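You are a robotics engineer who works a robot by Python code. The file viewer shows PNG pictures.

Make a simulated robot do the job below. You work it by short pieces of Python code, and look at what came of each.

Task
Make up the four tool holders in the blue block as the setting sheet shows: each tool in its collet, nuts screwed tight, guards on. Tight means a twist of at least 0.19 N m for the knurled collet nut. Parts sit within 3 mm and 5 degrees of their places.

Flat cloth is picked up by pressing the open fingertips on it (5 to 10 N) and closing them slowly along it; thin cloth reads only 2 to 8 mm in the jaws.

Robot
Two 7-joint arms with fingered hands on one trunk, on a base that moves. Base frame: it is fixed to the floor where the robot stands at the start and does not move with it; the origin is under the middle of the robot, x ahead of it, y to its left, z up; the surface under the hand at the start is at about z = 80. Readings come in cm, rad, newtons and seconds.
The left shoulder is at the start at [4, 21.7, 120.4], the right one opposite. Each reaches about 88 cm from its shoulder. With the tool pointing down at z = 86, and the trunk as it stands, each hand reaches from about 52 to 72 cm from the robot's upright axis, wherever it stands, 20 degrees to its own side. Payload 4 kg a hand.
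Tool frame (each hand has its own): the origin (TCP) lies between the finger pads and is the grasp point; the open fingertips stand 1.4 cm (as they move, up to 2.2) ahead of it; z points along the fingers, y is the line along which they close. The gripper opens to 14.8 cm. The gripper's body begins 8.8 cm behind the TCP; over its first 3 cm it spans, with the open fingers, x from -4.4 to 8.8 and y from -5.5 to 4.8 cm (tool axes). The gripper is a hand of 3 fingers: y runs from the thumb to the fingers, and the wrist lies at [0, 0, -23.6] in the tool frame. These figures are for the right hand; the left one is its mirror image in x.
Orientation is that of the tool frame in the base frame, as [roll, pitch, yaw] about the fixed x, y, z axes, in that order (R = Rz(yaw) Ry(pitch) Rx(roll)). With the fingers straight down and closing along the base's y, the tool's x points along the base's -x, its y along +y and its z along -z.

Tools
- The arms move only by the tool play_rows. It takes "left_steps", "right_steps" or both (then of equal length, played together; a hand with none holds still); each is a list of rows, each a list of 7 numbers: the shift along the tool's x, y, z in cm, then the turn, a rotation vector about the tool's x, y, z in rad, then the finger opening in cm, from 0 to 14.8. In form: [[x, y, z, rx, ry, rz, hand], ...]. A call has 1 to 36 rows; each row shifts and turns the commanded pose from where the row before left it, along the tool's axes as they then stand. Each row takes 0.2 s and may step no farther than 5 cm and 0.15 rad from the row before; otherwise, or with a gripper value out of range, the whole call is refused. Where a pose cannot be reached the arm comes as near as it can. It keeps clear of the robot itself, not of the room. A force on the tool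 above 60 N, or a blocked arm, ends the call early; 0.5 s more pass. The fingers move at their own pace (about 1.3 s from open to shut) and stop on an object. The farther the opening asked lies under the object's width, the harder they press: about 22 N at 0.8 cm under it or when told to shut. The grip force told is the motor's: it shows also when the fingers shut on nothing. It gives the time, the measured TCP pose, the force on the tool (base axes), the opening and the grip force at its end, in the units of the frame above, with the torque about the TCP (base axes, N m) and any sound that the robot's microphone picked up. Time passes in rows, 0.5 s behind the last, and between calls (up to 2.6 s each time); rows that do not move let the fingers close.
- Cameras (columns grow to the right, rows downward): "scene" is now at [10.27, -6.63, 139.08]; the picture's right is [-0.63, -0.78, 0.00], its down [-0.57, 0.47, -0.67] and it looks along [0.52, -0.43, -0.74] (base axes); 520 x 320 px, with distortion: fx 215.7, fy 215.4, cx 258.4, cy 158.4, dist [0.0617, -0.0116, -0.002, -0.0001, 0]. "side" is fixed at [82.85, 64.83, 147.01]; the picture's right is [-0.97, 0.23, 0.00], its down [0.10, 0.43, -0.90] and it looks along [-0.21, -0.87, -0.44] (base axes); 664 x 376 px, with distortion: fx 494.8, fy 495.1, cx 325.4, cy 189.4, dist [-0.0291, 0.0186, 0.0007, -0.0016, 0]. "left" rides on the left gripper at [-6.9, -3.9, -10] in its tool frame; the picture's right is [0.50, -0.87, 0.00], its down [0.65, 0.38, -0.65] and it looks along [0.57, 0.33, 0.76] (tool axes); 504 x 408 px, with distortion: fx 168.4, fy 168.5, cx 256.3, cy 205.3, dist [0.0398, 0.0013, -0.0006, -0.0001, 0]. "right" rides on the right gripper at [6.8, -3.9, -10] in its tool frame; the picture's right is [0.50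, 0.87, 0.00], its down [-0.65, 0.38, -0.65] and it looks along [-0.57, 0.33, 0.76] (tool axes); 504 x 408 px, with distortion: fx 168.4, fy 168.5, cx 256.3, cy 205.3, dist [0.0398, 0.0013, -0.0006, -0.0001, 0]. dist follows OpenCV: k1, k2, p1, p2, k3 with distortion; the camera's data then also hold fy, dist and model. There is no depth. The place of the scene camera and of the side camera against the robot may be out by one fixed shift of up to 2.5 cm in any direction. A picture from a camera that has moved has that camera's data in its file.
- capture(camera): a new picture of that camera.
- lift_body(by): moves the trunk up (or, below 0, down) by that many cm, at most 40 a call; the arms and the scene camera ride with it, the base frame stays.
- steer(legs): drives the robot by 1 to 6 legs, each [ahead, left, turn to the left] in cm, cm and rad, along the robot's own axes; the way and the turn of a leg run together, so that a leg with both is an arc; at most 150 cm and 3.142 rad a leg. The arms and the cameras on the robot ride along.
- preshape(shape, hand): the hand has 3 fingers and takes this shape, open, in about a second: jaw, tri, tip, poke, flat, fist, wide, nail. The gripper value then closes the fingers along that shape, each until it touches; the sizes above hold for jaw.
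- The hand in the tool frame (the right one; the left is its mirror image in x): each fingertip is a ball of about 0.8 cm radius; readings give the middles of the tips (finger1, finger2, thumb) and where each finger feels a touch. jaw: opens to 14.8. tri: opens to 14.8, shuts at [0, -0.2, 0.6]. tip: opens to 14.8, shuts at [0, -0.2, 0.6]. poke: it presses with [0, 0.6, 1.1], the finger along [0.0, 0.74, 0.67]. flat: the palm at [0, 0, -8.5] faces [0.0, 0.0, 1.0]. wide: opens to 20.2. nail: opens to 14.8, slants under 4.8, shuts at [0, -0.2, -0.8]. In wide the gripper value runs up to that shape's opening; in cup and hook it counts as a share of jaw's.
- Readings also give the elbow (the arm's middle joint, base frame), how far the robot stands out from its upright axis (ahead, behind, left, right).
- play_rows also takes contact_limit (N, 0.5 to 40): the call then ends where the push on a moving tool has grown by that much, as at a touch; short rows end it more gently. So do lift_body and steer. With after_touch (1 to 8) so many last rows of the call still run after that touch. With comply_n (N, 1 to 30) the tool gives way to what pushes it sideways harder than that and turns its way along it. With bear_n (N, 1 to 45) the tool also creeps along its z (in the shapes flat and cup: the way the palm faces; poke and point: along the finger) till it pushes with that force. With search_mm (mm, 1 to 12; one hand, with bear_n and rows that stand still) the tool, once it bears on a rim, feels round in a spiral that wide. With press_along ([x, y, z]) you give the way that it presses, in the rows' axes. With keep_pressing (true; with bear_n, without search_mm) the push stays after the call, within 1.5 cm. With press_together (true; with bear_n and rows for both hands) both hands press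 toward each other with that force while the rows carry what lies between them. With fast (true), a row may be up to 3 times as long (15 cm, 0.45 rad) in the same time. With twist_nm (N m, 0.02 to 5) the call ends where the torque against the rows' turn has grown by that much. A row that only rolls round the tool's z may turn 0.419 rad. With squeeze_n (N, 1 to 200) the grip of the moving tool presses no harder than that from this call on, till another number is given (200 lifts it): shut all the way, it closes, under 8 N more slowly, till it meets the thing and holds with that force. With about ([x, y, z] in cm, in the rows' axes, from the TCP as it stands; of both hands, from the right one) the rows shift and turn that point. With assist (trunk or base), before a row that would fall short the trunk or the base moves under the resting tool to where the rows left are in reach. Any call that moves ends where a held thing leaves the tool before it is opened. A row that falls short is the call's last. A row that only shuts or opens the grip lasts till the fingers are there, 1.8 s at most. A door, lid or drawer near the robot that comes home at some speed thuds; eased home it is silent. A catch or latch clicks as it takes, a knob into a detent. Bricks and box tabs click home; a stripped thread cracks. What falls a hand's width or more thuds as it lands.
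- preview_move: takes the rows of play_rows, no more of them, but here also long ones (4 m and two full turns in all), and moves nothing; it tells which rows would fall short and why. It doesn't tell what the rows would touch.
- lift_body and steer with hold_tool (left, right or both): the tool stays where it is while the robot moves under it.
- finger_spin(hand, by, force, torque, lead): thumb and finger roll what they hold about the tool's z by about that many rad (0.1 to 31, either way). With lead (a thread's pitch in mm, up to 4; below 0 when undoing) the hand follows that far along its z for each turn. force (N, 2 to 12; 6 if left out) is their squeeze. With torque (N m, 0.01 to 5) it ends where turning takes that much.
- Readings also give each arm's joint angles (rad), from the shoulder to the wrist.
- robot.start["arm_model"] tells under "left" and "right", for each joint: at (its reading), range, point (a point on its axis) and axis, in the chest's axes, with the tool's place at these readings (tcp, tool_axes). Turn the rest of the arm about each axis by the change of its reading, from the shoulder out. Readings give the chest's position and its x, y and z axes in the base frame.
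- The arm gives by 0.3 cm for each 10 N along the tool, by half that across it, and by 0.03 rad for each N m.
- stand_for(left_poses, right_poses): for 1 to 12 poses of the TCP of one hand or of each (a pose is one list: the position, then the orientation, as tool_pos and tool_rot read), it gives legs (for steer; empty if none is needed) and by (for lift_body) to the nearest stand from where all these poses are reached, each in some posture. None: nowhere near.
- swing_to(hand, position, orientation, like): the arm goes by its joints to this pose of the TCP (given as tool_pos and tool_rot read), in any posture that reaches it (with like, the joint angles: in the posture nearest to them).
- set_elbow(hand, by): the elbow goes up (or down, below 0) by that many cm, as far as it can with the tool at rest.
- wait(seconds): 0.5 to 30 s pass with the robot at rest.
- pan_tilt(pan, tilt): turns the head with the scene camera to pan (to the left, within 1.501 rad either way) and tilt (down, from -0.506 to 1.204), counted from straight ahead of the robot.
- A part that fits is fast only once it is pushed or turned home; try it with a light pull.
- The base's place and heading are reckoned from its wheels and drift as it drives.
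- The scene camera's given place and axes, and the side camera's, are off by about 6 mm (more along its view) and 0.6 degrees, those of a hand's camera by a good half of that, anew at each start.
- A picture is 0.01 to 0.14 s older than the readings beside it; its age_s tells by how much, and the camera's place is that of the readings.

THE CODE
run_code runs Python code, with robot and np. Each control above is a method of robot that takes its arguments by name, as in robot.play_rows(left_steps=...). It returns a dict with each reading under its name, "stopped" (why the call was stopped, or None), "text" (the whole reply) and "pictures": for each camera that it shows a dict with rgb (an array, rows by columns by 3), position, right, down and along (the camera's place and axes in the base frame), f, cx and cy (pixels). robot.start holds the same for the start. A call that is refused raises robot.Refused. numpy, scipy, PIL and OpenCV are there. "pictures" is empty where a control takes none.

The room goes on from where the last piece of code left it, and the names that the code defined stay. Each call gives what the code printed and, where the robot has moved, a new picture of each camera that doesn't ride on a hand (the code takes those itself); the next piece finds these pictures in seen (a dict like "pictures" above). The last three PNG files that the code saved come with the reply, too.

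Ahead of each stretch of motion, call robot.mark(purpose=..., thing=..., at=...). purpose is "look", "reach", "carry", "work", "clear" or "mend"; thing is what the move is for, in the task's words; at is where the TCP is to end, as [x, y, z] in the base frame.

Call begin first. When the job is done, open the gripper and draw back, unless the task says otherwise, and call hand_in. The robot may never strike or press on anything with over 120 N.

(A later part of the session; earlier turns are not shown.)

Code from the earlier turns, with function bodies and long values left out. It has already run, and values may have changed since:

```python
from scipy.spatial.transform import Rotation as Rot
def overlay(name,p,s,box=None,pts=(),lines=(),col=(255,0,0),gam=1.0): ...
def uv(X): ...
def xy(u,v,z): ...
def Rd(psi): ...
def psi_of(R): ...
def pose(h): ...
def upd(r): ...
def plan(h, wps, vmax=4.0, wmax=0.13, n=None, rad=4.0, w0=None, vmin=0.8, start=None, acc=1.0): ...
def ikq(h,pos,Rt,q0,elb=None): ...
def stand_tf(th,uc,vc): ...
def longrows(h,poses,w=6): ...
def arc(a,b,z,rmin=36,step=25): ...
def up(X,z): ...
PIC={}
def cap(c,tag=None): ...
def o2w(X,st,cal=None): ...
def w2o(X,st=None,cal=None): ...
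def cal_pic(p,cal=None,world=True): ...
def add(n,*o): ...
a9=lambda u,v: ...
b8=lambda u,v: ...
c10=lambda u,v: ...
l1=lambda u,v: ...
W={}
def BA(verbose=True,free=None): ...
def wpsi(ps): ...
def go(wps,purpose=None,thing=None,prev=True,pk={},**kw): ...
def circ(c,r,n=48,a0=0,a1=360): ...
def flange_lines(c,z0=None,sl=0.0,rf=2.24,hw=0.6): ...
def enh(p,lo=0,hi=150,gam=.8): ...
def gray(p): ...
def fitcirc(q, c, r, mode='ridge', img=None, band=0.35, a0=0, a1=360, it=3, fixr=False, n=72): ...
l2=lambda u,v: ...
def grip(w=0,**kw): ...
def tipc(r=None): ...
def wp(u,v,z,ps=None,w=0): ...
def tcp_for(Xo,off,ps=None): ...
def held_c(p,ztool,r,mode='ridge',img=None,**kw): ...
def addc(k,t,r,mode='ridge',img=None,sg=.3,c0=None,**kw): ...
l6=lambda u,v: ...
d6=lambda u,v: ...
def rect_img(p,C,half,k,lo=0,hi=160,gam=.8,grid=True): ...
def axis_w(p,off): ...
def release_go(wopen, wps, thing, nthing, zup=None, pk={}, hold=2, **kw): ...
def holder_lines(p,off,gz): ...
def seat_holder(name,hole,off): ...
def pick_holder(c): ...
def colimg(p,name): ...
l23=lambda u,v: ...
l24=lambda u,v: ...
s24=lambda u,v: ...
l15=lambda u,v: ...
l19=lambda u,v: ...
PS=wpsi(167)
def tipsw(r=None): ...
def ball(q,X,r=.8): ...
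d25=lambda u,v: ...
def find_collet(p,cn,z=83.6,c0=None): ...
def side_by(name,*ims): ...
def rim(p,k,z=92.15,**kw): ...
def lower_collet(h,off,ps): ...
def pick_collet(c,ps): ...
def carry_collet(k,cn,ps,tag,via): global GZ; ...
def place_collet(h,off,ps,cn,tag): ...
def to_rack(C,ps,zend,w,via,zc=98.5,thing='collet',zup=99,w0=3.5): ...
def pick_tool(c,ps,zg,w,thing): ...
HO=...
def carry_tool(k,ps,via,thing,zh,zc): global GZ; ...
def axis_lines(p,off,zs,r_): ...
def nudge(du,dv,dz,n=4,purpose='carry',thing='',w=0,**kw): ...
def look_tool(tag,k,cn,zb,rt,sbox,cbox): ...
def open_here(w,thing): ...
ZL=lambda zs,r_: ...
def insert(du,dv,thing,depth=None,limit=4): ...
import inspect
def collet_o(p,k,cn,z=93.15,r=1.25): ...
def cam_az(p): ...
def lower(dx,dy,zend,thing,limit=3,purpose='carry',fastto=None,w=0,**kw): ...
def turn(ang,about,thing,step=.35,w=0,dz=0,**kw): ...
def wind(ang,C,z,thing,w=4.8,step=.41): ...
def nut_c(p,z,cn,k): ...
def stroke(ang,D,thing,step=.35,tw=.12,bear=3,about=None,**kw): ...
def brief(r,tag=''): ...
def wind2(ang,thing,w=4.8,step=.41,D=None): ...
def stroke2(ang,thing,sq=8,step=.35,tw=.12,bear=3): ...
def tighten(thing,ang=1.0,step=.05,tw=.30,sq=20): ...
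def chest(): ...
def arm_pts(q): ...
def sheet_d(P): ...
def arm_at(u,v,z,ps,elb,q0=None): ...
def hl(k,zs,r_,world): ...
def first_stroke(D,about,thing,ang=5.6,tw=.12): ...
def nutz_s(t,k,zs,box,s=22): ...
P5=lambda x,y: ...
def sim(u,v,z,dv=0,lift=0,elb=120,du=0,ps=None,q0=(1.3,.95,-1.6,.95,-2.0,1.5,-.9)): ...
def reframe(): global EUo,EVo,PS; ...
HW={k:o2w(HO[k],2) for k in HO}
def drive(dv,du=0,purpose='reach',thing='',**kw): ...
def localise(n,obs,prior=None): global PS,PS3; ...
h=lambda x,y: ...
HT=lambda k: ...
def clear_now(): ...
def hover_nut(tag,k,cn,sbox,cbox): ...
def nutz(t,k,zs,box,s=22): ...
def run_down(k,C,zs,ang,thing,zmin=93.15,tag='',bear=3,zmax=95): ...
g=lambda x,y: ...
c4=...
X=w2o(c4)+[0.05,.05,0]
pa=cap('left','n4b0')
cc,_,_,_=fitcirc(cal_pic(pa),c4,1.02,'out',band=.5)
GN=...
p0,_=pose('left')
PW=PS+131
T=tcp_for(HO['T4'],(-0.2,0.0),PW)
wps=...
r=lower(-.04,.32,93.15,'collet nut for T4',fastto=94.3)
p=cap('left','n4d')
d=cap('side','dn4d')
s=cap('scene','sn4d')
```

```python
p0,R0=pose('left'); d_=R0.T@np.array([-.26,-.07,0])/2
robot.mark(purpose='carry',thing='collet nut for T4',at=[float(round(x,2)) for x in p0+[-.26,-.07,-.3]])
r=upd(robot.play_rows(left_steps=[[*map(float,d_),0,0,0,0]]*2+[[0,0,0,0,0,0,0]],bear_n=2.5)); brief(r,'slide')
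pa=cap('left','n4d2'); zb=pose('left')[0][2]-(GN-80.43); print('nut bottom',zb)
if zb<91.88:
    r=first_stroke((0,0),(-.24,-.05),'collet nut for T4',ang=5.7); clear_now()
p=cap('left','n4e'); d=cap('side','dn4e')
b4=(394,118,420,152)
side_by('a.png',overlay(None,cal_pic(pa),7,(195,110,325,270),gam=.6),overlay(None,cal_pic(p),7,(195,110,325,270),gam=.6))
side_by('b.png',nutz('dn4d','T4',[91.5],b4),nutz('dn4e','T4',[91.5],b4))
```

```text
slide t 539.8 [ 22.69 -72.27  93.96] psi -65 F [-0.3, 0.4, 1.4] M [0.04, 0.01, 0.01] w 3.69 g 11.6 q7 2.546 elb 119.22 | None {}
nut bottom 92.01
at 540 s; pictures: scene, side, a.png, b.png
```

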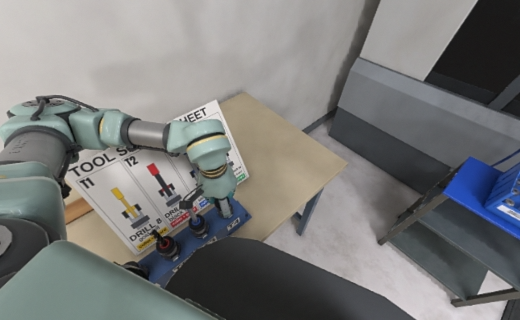

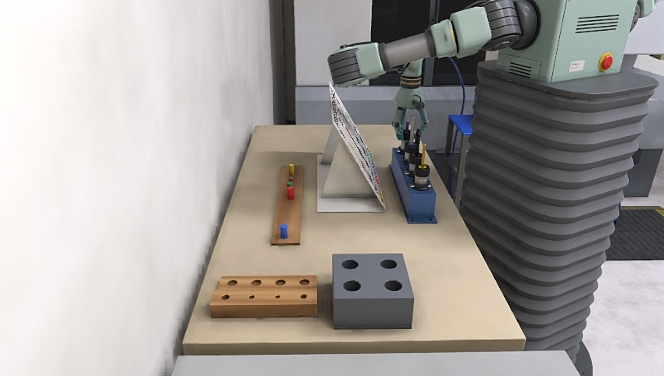

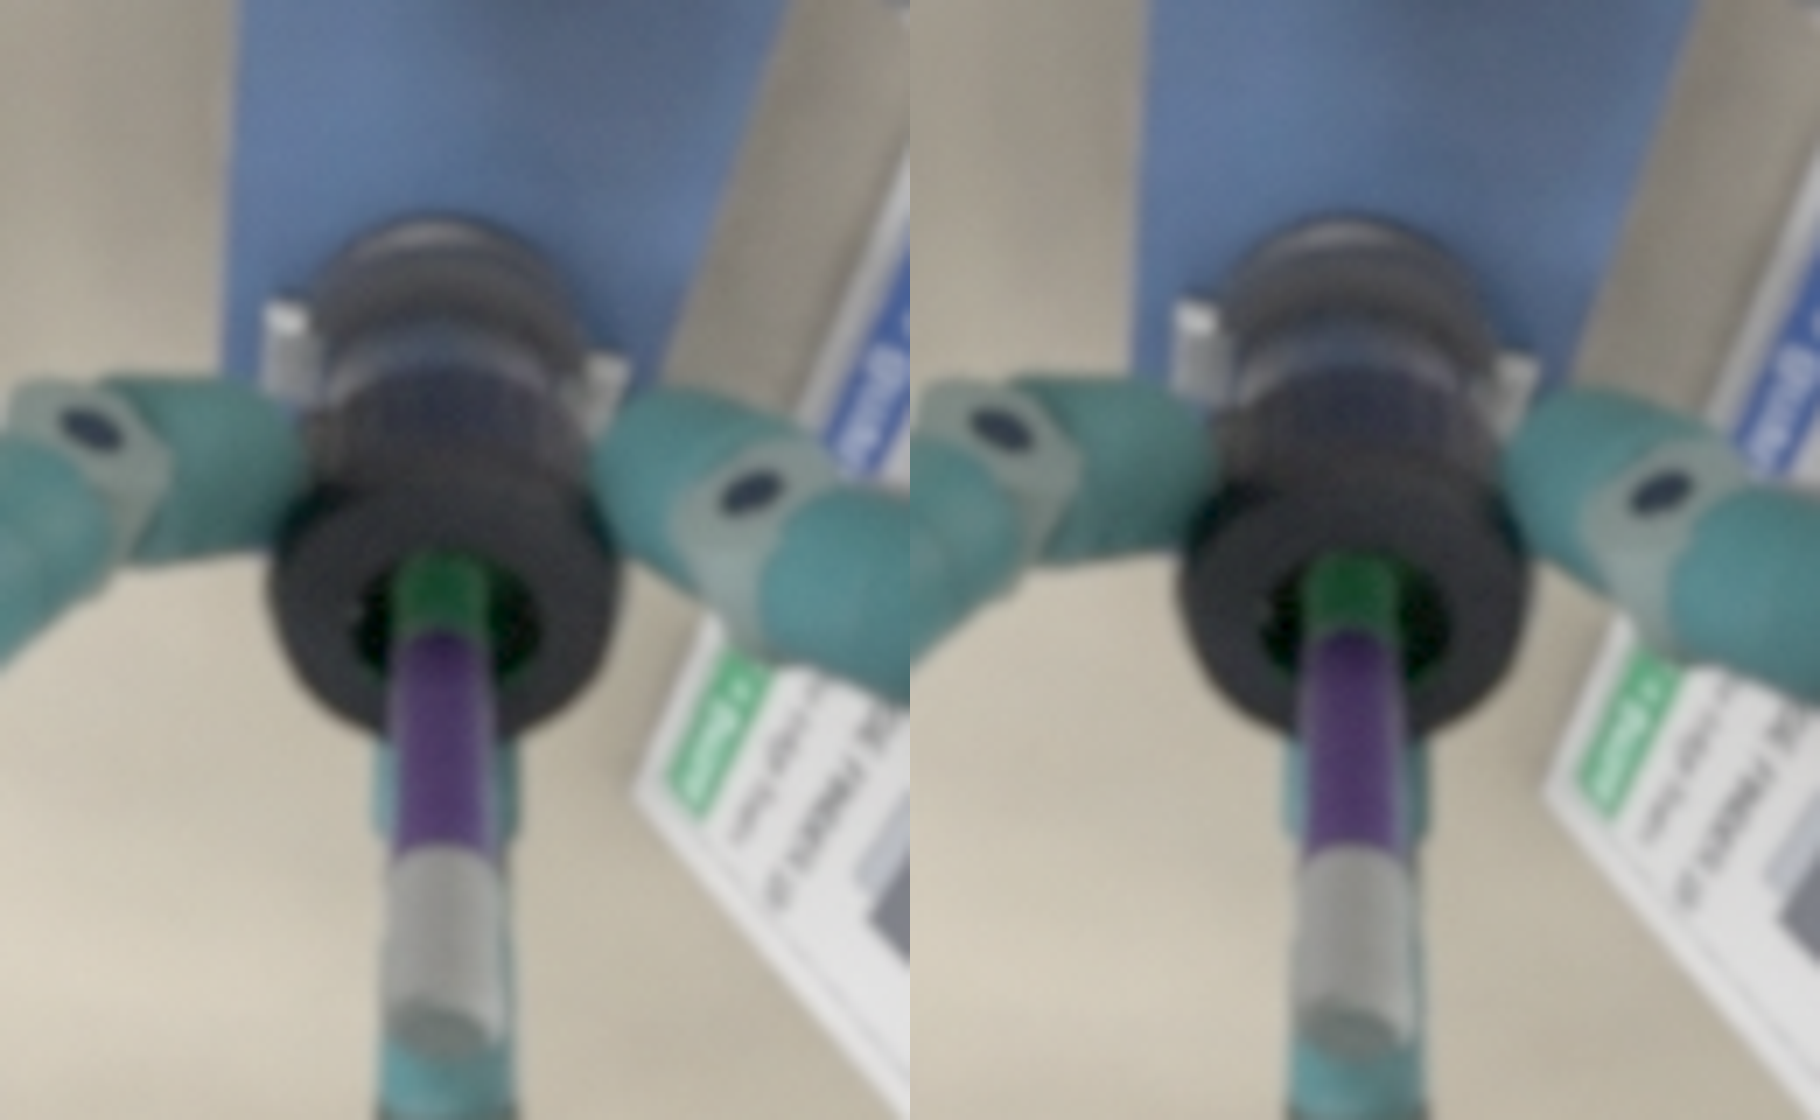

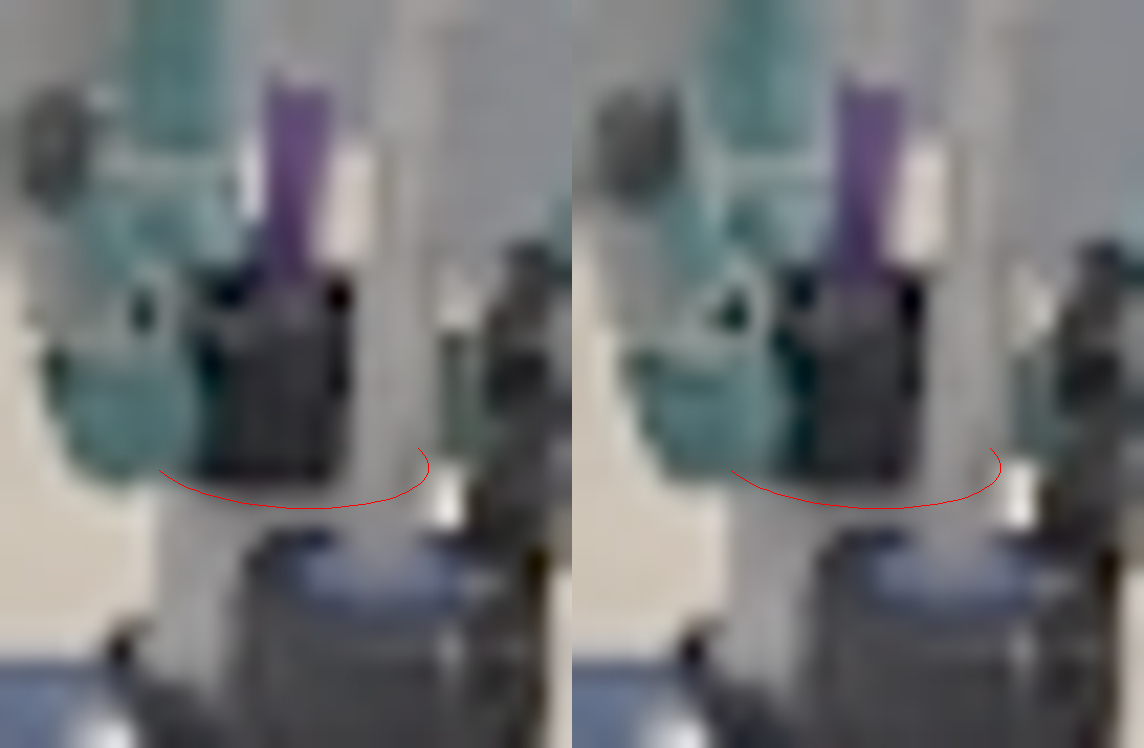

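```python
p0,R0=pose('left'); rows=[]; Rk=R0.copy()
for i in range(3):
    rows.append([*map(float,Rk.T@np.array([-.05,-.2,0])/3),0,0,.1,0]); Rk=Rk@Rot.from_euler('z',.1).as_matrix()
robot.mark(purpose='work',thing='collet nut for T4',at=[float(round(x,2)) for x in p0+[-.05,-.2,-.3]])
r=upd(robot.play_rows(left_steps=rows,bear_n=2.5,about=[-.26,-.06,0.])); brief(r,'slide')
pa=cap('left','n4d3'); da=cap('side','dn4d3'); zb=pose('left')[0][2]-(GN-80.43); print('nut bottom',zb)
if zb<91.86:
    r=turn(5.4,(-.26,-.06),'collet nut for T4',bear_n=3,twist_nm=.12); clear_now()
p=cap('left','n4e'); d=cap('side','dn4e')
side_by('a.png',overlay(None,cal_pic(pa),7,(195,110,325,270),gam=.6),overlay(None,cal_pic(p),7,(195,110,325,270),gam=.6))
side_by('b.png',nutz('dn4d3','T4',[91.5],b4),nutz('dn4e','T4',[91.5],b4))
```

```text
slide t 541.0 [ 22.55 -72.45  93.87] psi -82 F [-0.4, 0.7, -1.0] M [0.0, -0.02, -0.03] w 3.69 g 11.8 q7 2.285 elb 119.52 | None {}
nut bottom 91.92000000000002
at 541 s; pictures: scene, side, a.png, b.png
```

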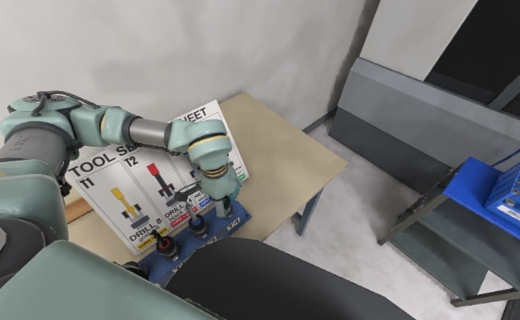

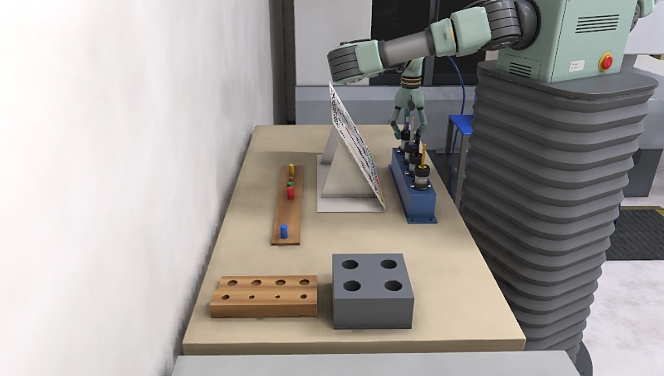

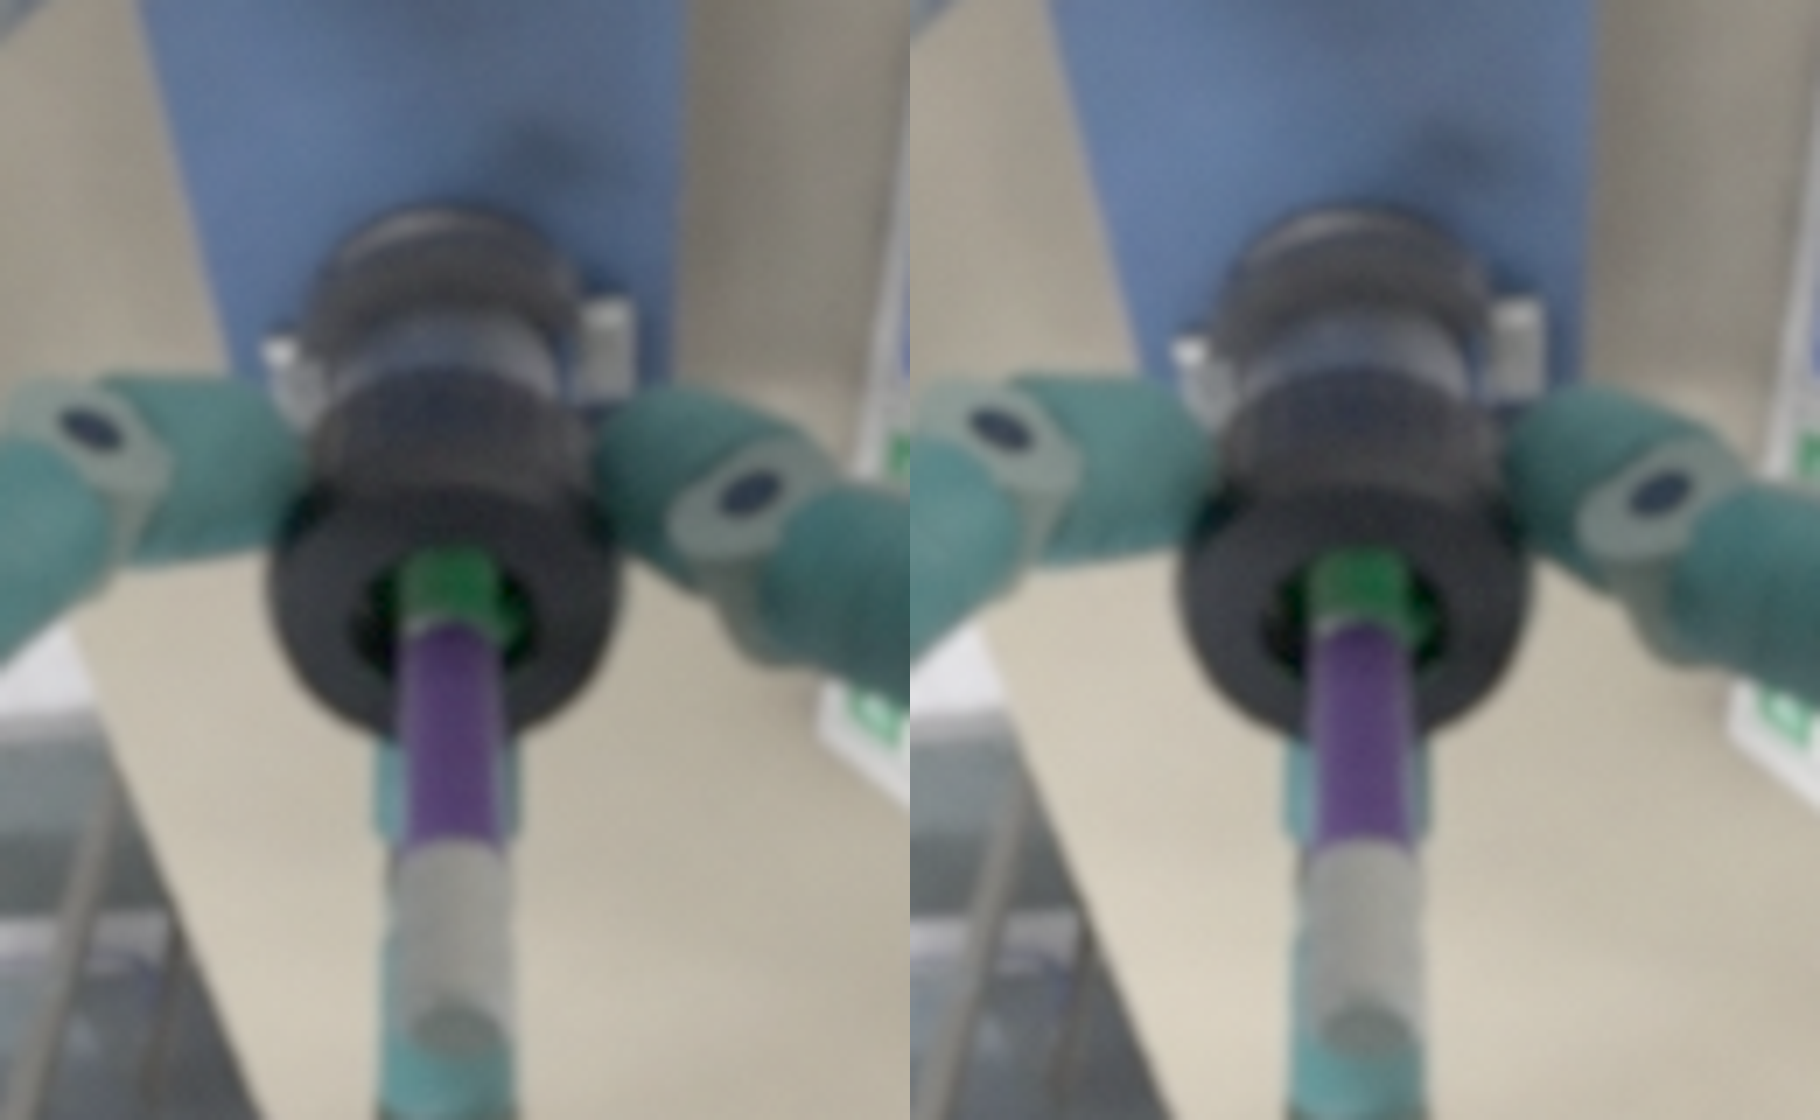

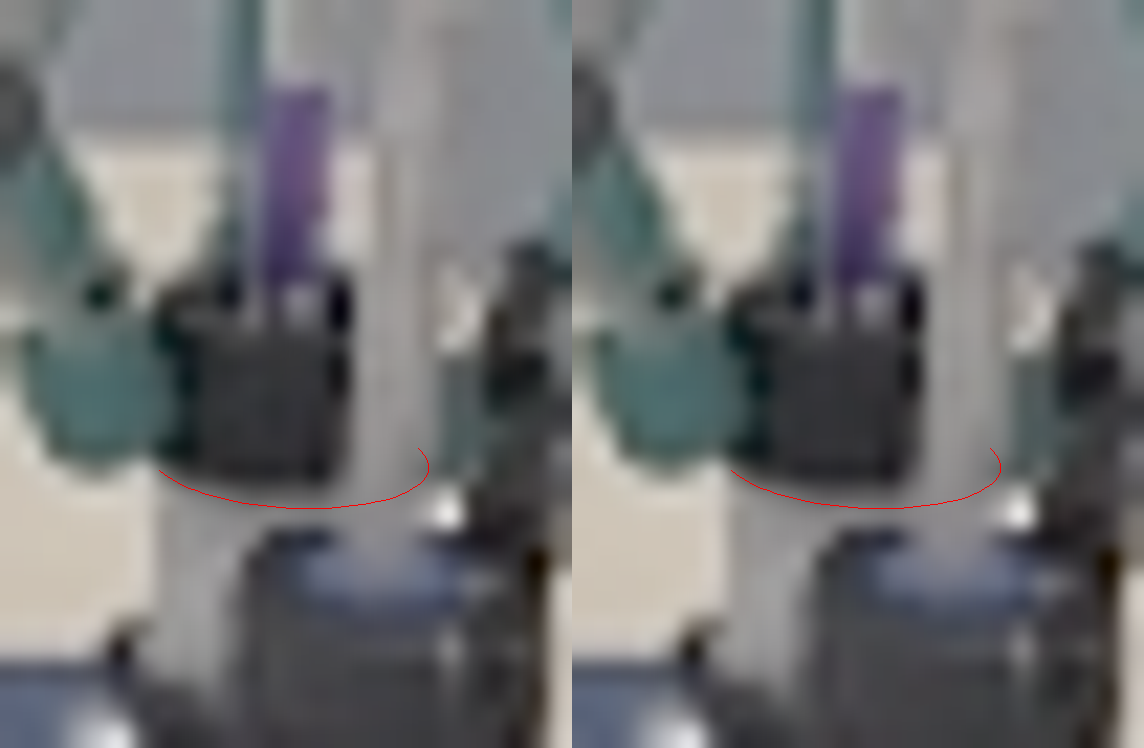

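```python
r=turn(5.4,(-.24,-.06),'collet nut for T4',bear_n=3,twist_nm=.12); clear_now()
p=cap('left','n4e'); d=cap('side','dn4e')
side_by('a.png',overlay(None,cal_pic(p),7,(195,110,325,270),gam=.6),nutz('dn4d3','T4',[91.5],b4),nutz('dn4e','T4',[91.5],b4))
```

```text
t 545.1 stopped: None
left pos [22.66, -72.38, 93.48] psi -31.8 tilt [ 0.03 -0.39] F [0.5, -3.1, 0.3] M [-0.04, 0.01, 0.0] w 3.74 g 11.7
   q [1.854, 0.756, -2.515, 2.347, -2.286, 1.059, -2.519] elbow [43.41, -66.82, 135.11] tips [[-2.38, 1.41, 0.58], [2.13, 1.25, 0.55], [-0.07, -2.57, 0.48]]
   left_touch : [[-1.83, 1.2, 0.55], [1.53, 0.98, 0.56], [-0.11, -2.11, 0.47]]
   left joints allow a turn about the tool's z of : [0.524, -6.283]
dz -0.39000000000000057
elbow [ 29.7 -53.2 135.3] d elbow 29.8 fore 24.0 chest z 129.87
at 545 s; pictures: scene, side
```

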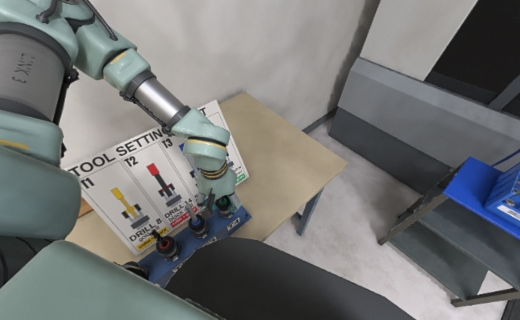

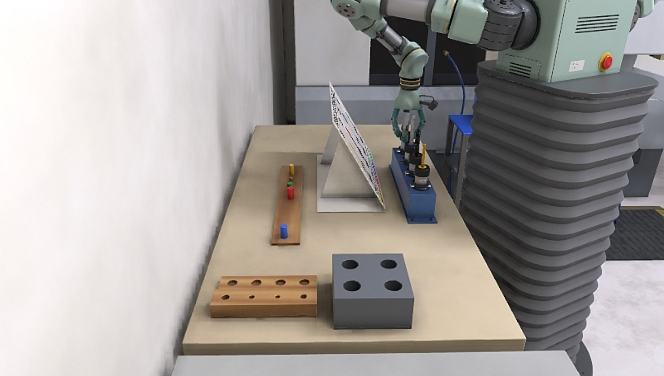

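```python
src=inspect.getsource(run_down).replace('<11.5','<9.3'); exec(src)
r=run_down('T4',np.array([22.53,-72.22]),[93.45,93.33,93.2,93.1],5.0,'collet nut for T4',zmin=92.7,bear=2.5,zmax=93.8); clear_now()
ts=[i for i in range(4) if 'dT4%d'%i in PIC]
if ts:
    side_by('b.png',*[nutz('dT4%d'%i,'T4',[91.1],b4,s=16) for i in ts])
    side_by('c.png',*[overlay(None,cal_pic(PIC['lT4%d'%i]),6,(222,130,298,270),gam=.6) for i in ts])
```

```text
wind t 549.1 [ 22.55 -72.46  93.49] psi -105 F [0.1, 0.6, -0.3] M [-0.02, 0.0, 0.02] w 4.76 g 0.1 q7 1.813 elb 117.65 | None {}
grip t 550.4 [ 22.51 -72.42  93.45] psi -105 F [-1.4, 0.9, 0.7] M [0.01, -0.03, 0.02] w 3.81 g 5.4 q7 1.813 elb 117.89 | None {}
turn t 554.2 [ 22.55 -72.47  93.3 ] psi -32 F [1.3, 1.7, -0.6] M [0.07, -0.04, 0.03] w 3.95 g 7.9 q7 -2.637 elb 131.84 | None {}
wind t 558.2 [ 22.58 -72.14  93.47] psi -105 F [0.2, -0.4, 0.3] M [-0.03, 0.03, 0.0] w 4.88 g 0.0 q7 1.749 elb 116.08 | None {}
grip t 559.3 [ 22.57 -72.12  93.45] psi -105 F [0.9, 1.0, -0.7] M [0.01, 0.02, 0.0] w 3.99 g 6.8 q7 1.747 elb 116.08 | None {}
turn t 562.9 [ 22.49 -72.28  93.23] psi -32 F [-3.3, -0.9, 1.4] M [-0.02, 0.02, 0.03] w 3.86 g 8.2 q7 -2.686 elb 130.41 | None {}
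wind t 567.0 [ 22.51 -72.29  93.16] psi -105 F [-0.2, 0.4, 0.0] M [0.0, -0.03, 0.02] w 4.83 g 0.0 q7 1.698 elb 114.88 | None {}
grip t 568.0 [ 22.5  -72.29  93.14] psi -105 F [-0.3, -0.4, 0.2] M [-0.01, -0.05, 0.02] w 3.94 g 5.5 q7 1.698 elb 114.88 | None {}
turn t 571.7 [ 22.49 -72.26  93.08] psi -32 F [-1.0, -3.2, 2.0] M [-0.02, 0.0, 0.01] w 3.96 g 8.2 q7 -2.714 elb 129.64 | None {}
wind t 575.7 [ 22.45 -72.14  93.23] psi -105 F [0.7, 0.9, 0.4] M [0.02, 0.01, 0.0] w 4.66 g 0.1 q7 1.669 elb 114.37 | None {}
grip t 576.8 [ 22.5  -72.35  93.04] psi -105 F [-0.4, -1.0, -0.5] M [-0.02, 0.02, 0.01] w 3.73 g 8.1 q7 1.665 elb 114.1 | None {}
turn t 580.4 [ 22.49 -72.44  92.96] psi -32 F [0.9, -1.2, 1.9] M [0.01, 0.0, 0.05] w 3.68 g 7.4 q7 -2.738 elb 129.33 | None {}
elbow [ 31.3 -49.3 129.3] d elbow 23.6 fore 20.7 chest z 129.77
at 580 s; pictures: scene, side, b.png, c.png
```

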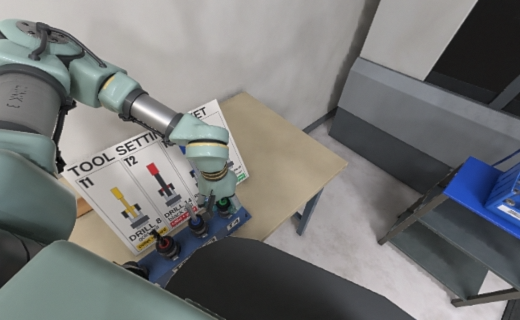

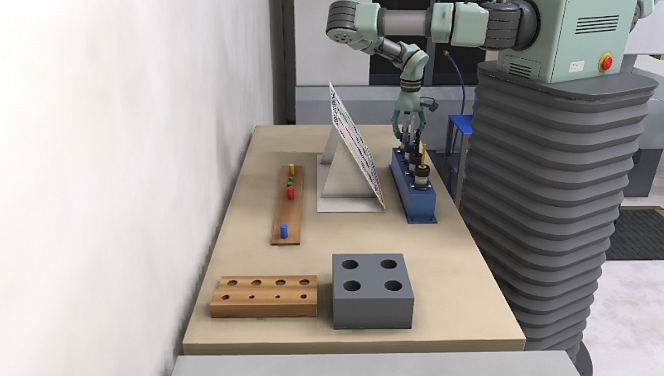

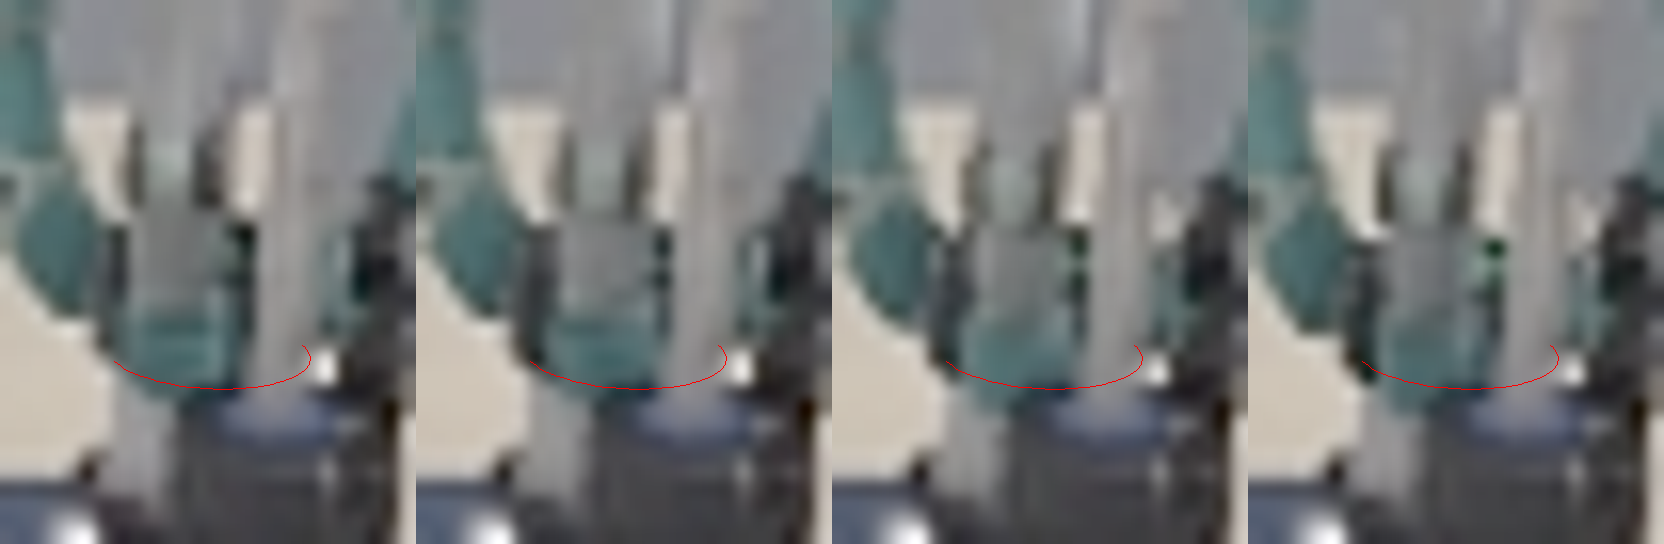

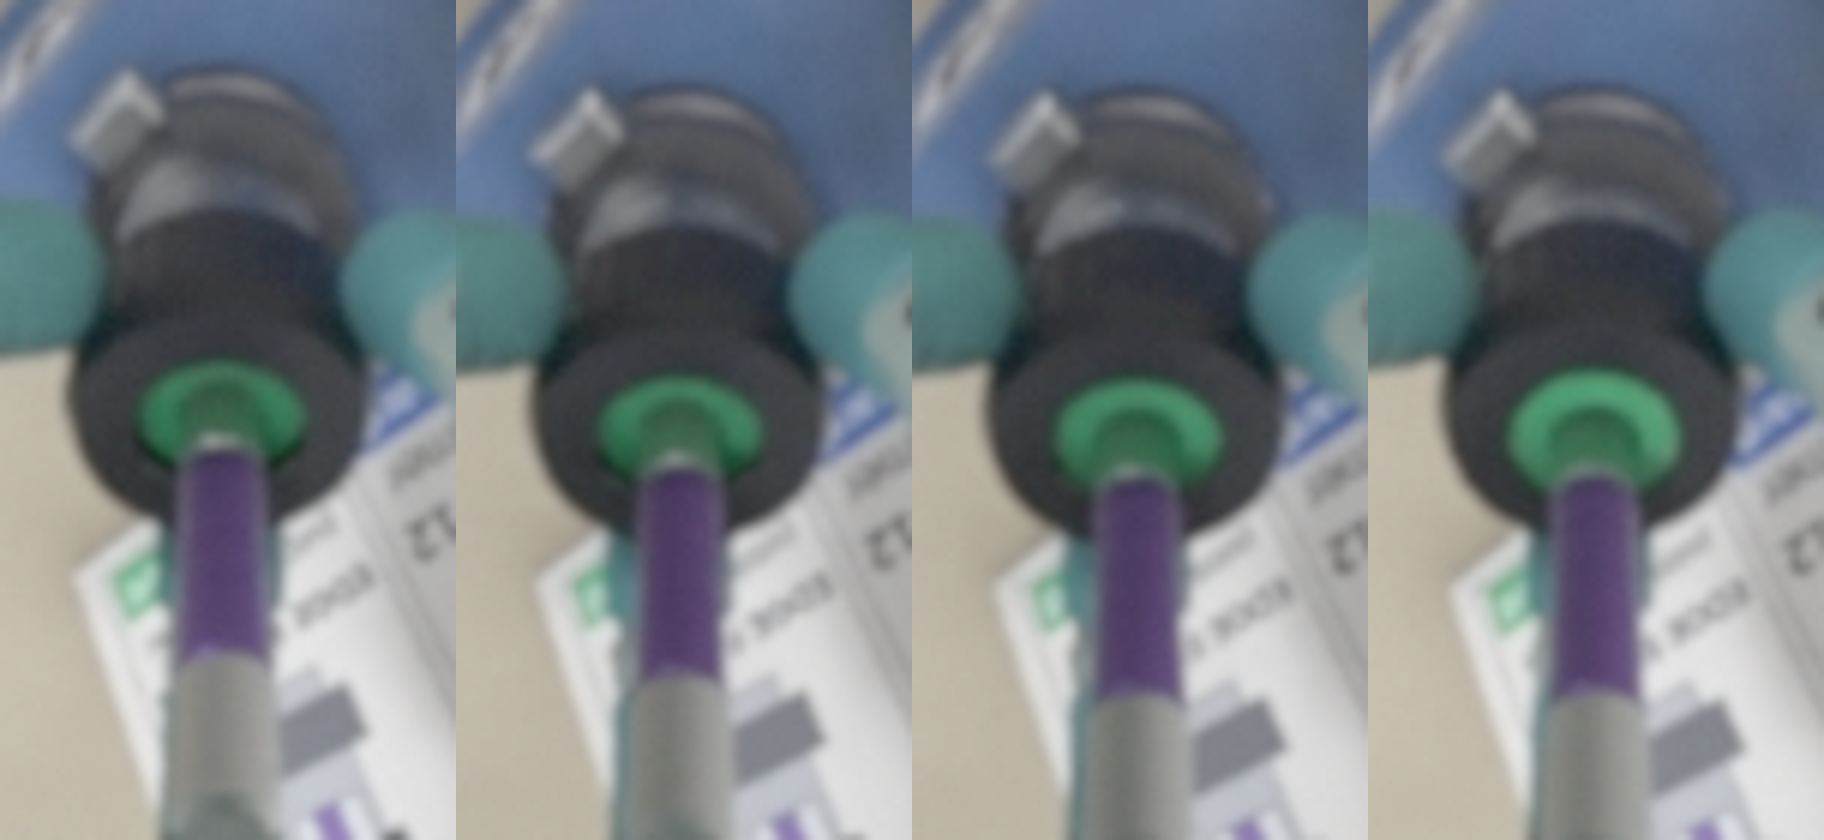

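```python
r=run_down('T4',np.array([22.53,-72.25]),[93.0],3.4,'collet nut for T4',zmin=92.6,bear=2.5,zmax=93.6,tag='b')
if r['stopped'] and 'torque grew' in r['stopped'] and r['left_joint angles'][6]>-2.3:
    r=tighten('collet nut for T4',ang=.7,sq=18)
p=cap('left','n4j'); d=cap('side','dn4j'); s=cap('scene','sn4j')
side_by('a.png',overlay(None,cal_pic(p),6,(195,110,325,290),gam=.6),overlay(None,cal_pic(d),12,(385,100,440,185),gam=.7))
```

```text
wind t 583.9 [ 22.55 -72.26  93.22] psi 163 F [0.5, 0.0, 0.6] M [0.0, 0.03, -0.01] w 4.52 g 0.0 q7 0.272 elb 118.77 | None {}
grip t 584.9 [ 22.34 -72.26  93.15] psi 163 F [0.2, -1.5, 0.3] M [-0.03, 0.02, 0.0] w 3.56 g 7.9 q7 0.271 elb 118.77 | None {}
turn t 586.1 [ 22.32 -72.11  92.92] psi 129 F [-1.9, 2.9, 0.9] M [-0.01, 0.05, -0.08] w 3.7 g 8.4 q7 -0.244 elb 120.25 | stopped in row 4 (left hand): the torque grew by the amount asked; the commanded pose is now the measured one {}
squeeze t 586.9 [ 22.31 -72.09  92.91] psi 132 F [-1.6, 3.5, 1.9] M [0.03, -0.02, -0.13] w 3.62 g 17.8 q7 -0.204 elb 120.11 | None {}
tighten t 589.0 [ 22.59 -72.2   92.92] psi 116 F [2.3, 1.7, -0.3] M [0.05, -0.01, 0.26] w 3.64 g 17.7 q7 -0.464 elb 120.89 | stopped in row 7 (left hand): the torque grew by the amount asked; the commanded pose is now the measured one {}
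turned deg 16.50118449976769 [[-2.14, 1.73, 0.53], [2.1, 1.01, 0.54], [0.1, -2.59, 0.57]]
at 589 s; pictures: scene, side, a.png
```

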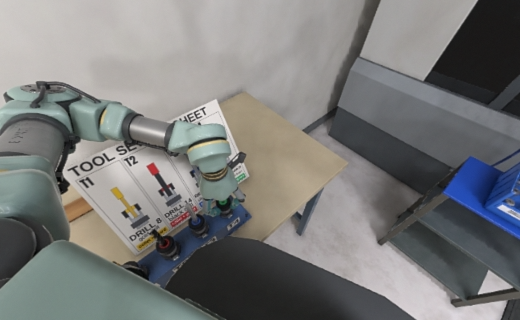

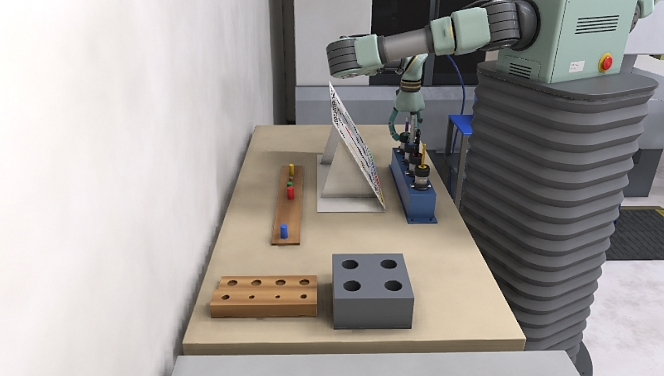

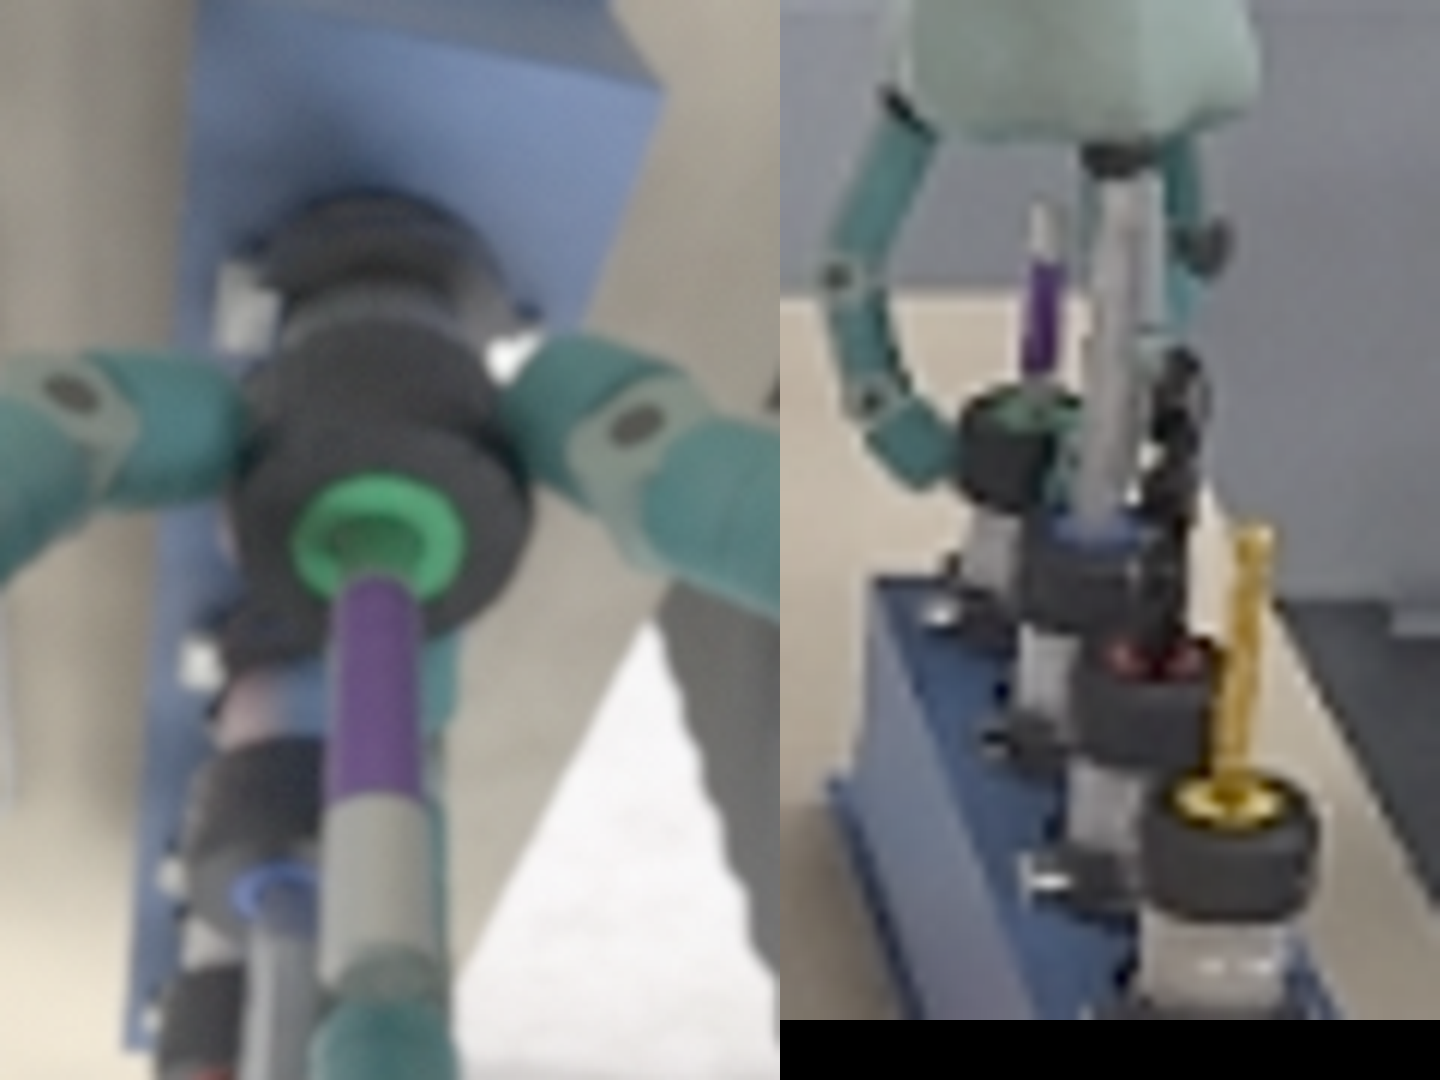

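```python
Ms=[]
for i in range(8):
    rr=robot.capture(camera='side'); Ms.append(rr['left_torque'])
print(np.array(Ms),np.mean(Ms,0),rr['clock'])
```

```text
Traceback (most recent call last):
  File "code125", line 3, in <module>
    rr=robot.capture(camera='side'); Ms.append(rr['left_torque'])
                                               ~~^^^^^^^^^^^^^^^
KeyError: 'left_torque'
at 589 s; pictures: none, as the robot has not moved
```

```python
r=upd(robot.wait(seconds=0.6)); print({k:v for k,v in r.items() if 'left' in k and ('torque' in k or 'force' in k)}); print([l for l in r['text'].split('\n') if 'torque' in l or 'mean' in l])
```

```text
{'left_ft_force': [1.2, 1.5, 0.3], 'left_mean force': [1.65, 1.68, 0.31], 'left_torque': [0.03, -0.01, 0.3], 'left_grasp_force': 17.7}
['left_mean force: [1.65, 1.68, 0.31]', 'left_torque: [0.03, -0.01, 0.3]', 'right_mean force: [0.13, -0.18, -0.14]', 'right_torque: [0.0, 0.01, 0.03]']
at 590 s; pictures: scene, side
```

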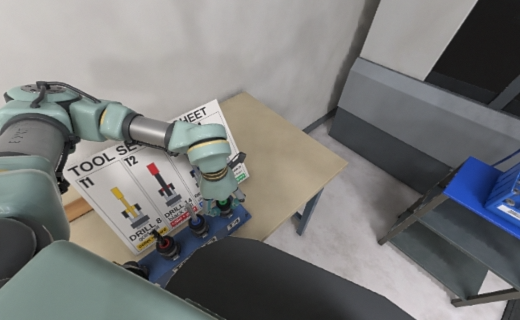

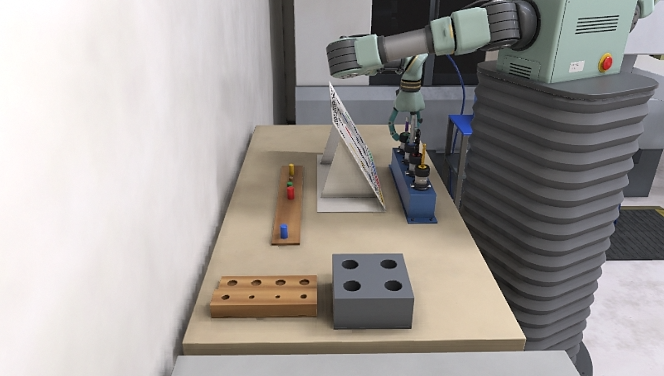

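```python
HW['T4']=o2w([22.53,-72.25,93.15],4); print(uv(HW['T4']))
W['ggreen']=xy(47.15,-49.0,83.5); W['gred']=xy(46.85,-45.72,83.5)
open_here(4.9,'collet nut for T4')
p0,R0=pose('left'); ps0=psi_of(R0); g_=uv(W['ggreen'])
wps=[(p0[0],p0[1],105,ps0+8,4.2),wp(27,-60,112.5,PS-20,3.2),wp(47.6,-50,112,PS,3.2),wp(g_[0],g_[1],100,PS,3.2),wp(g_[0],g_[1],87.3,PS,3.2)]
r=go(wps,'reach','green guard',pk=dict(vmax=3.8,rad=4,w0=4.9,vmin=.6,acc=.9))
def guard_fit(p,X,r0,cn,z=83.5,**kw):
    q=cal_pic(p); X=np.array(X,float); X[2]=z; a=p['rgb'].astype(float)
    img={'green':a[...,1],'red':a[...,0],'blue':a[...,2],'yellow':a[...,0]+a[...,1]-a[...,2]}[cn]
    c,r_,e,n=fitcirc(q,X,r0,'in',img=img,band=.4,**kw); print(cn,uv(c).round(2),'odo',w2o(c).round(2),'r %.2f e %.3f'%(r_,e),n); return c,r_
if r:
    clear_now(); p=cap('left','gga'); d=cap('side','dgga')
    cg,rg=guard_fit(p,W['ggreen'],.83,'green'); q=cal_pic(p)
    Ls=[circ(cg,rg),circ(cg-[0,0,3.07],rg)]
    side_by('a.png',overlay(None,q,2,None,gam=.8),overlay(None,q,9,(215,125,305,215),gam=.7,lines=Ls))
    side_by('b.png',overlay(None,cal_pic(d),12,(265,145,315,210),gam=.8,lines=Ls))
```

```text
[ 10.95  -64.286  93.15 ]
open [22.54, -72.22, 92.95] 4.94 [0.3, -0.1, -0.6]
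24 rows
t 596.1 stopped: None
left pos [61.58, -67.27, 87.04] psi 163.5 tilt [-0.21 -0.09] F [0.7, -0.6, -0.7] M [-0.01, -0.01, 0.04] w 3.23 g 0.2
   q [1.121, 1.401, -1.702, 1.283, -1.784, 1.168, -0.935] elbow [51.23, -45.38, 125.7] tips [[-2.07, 1.23, 0.49], [2.11, 1.22, 0.6], [-0.06, -2.4, 0.59]]
   left joints allow a turn about the tool's z of : [2.094, -3.84]
elbow [ 31.6 -30.6 125.5] d elbow 21.3 fore 12.4 chest z 129.87
green [ 47.01 -48.9   83.5 ] odo [ 61.42 -67.27  83.5 ] r 0.64 e 0.025 72
at 596 s; pictures: scene, side, a.png, b.png
```

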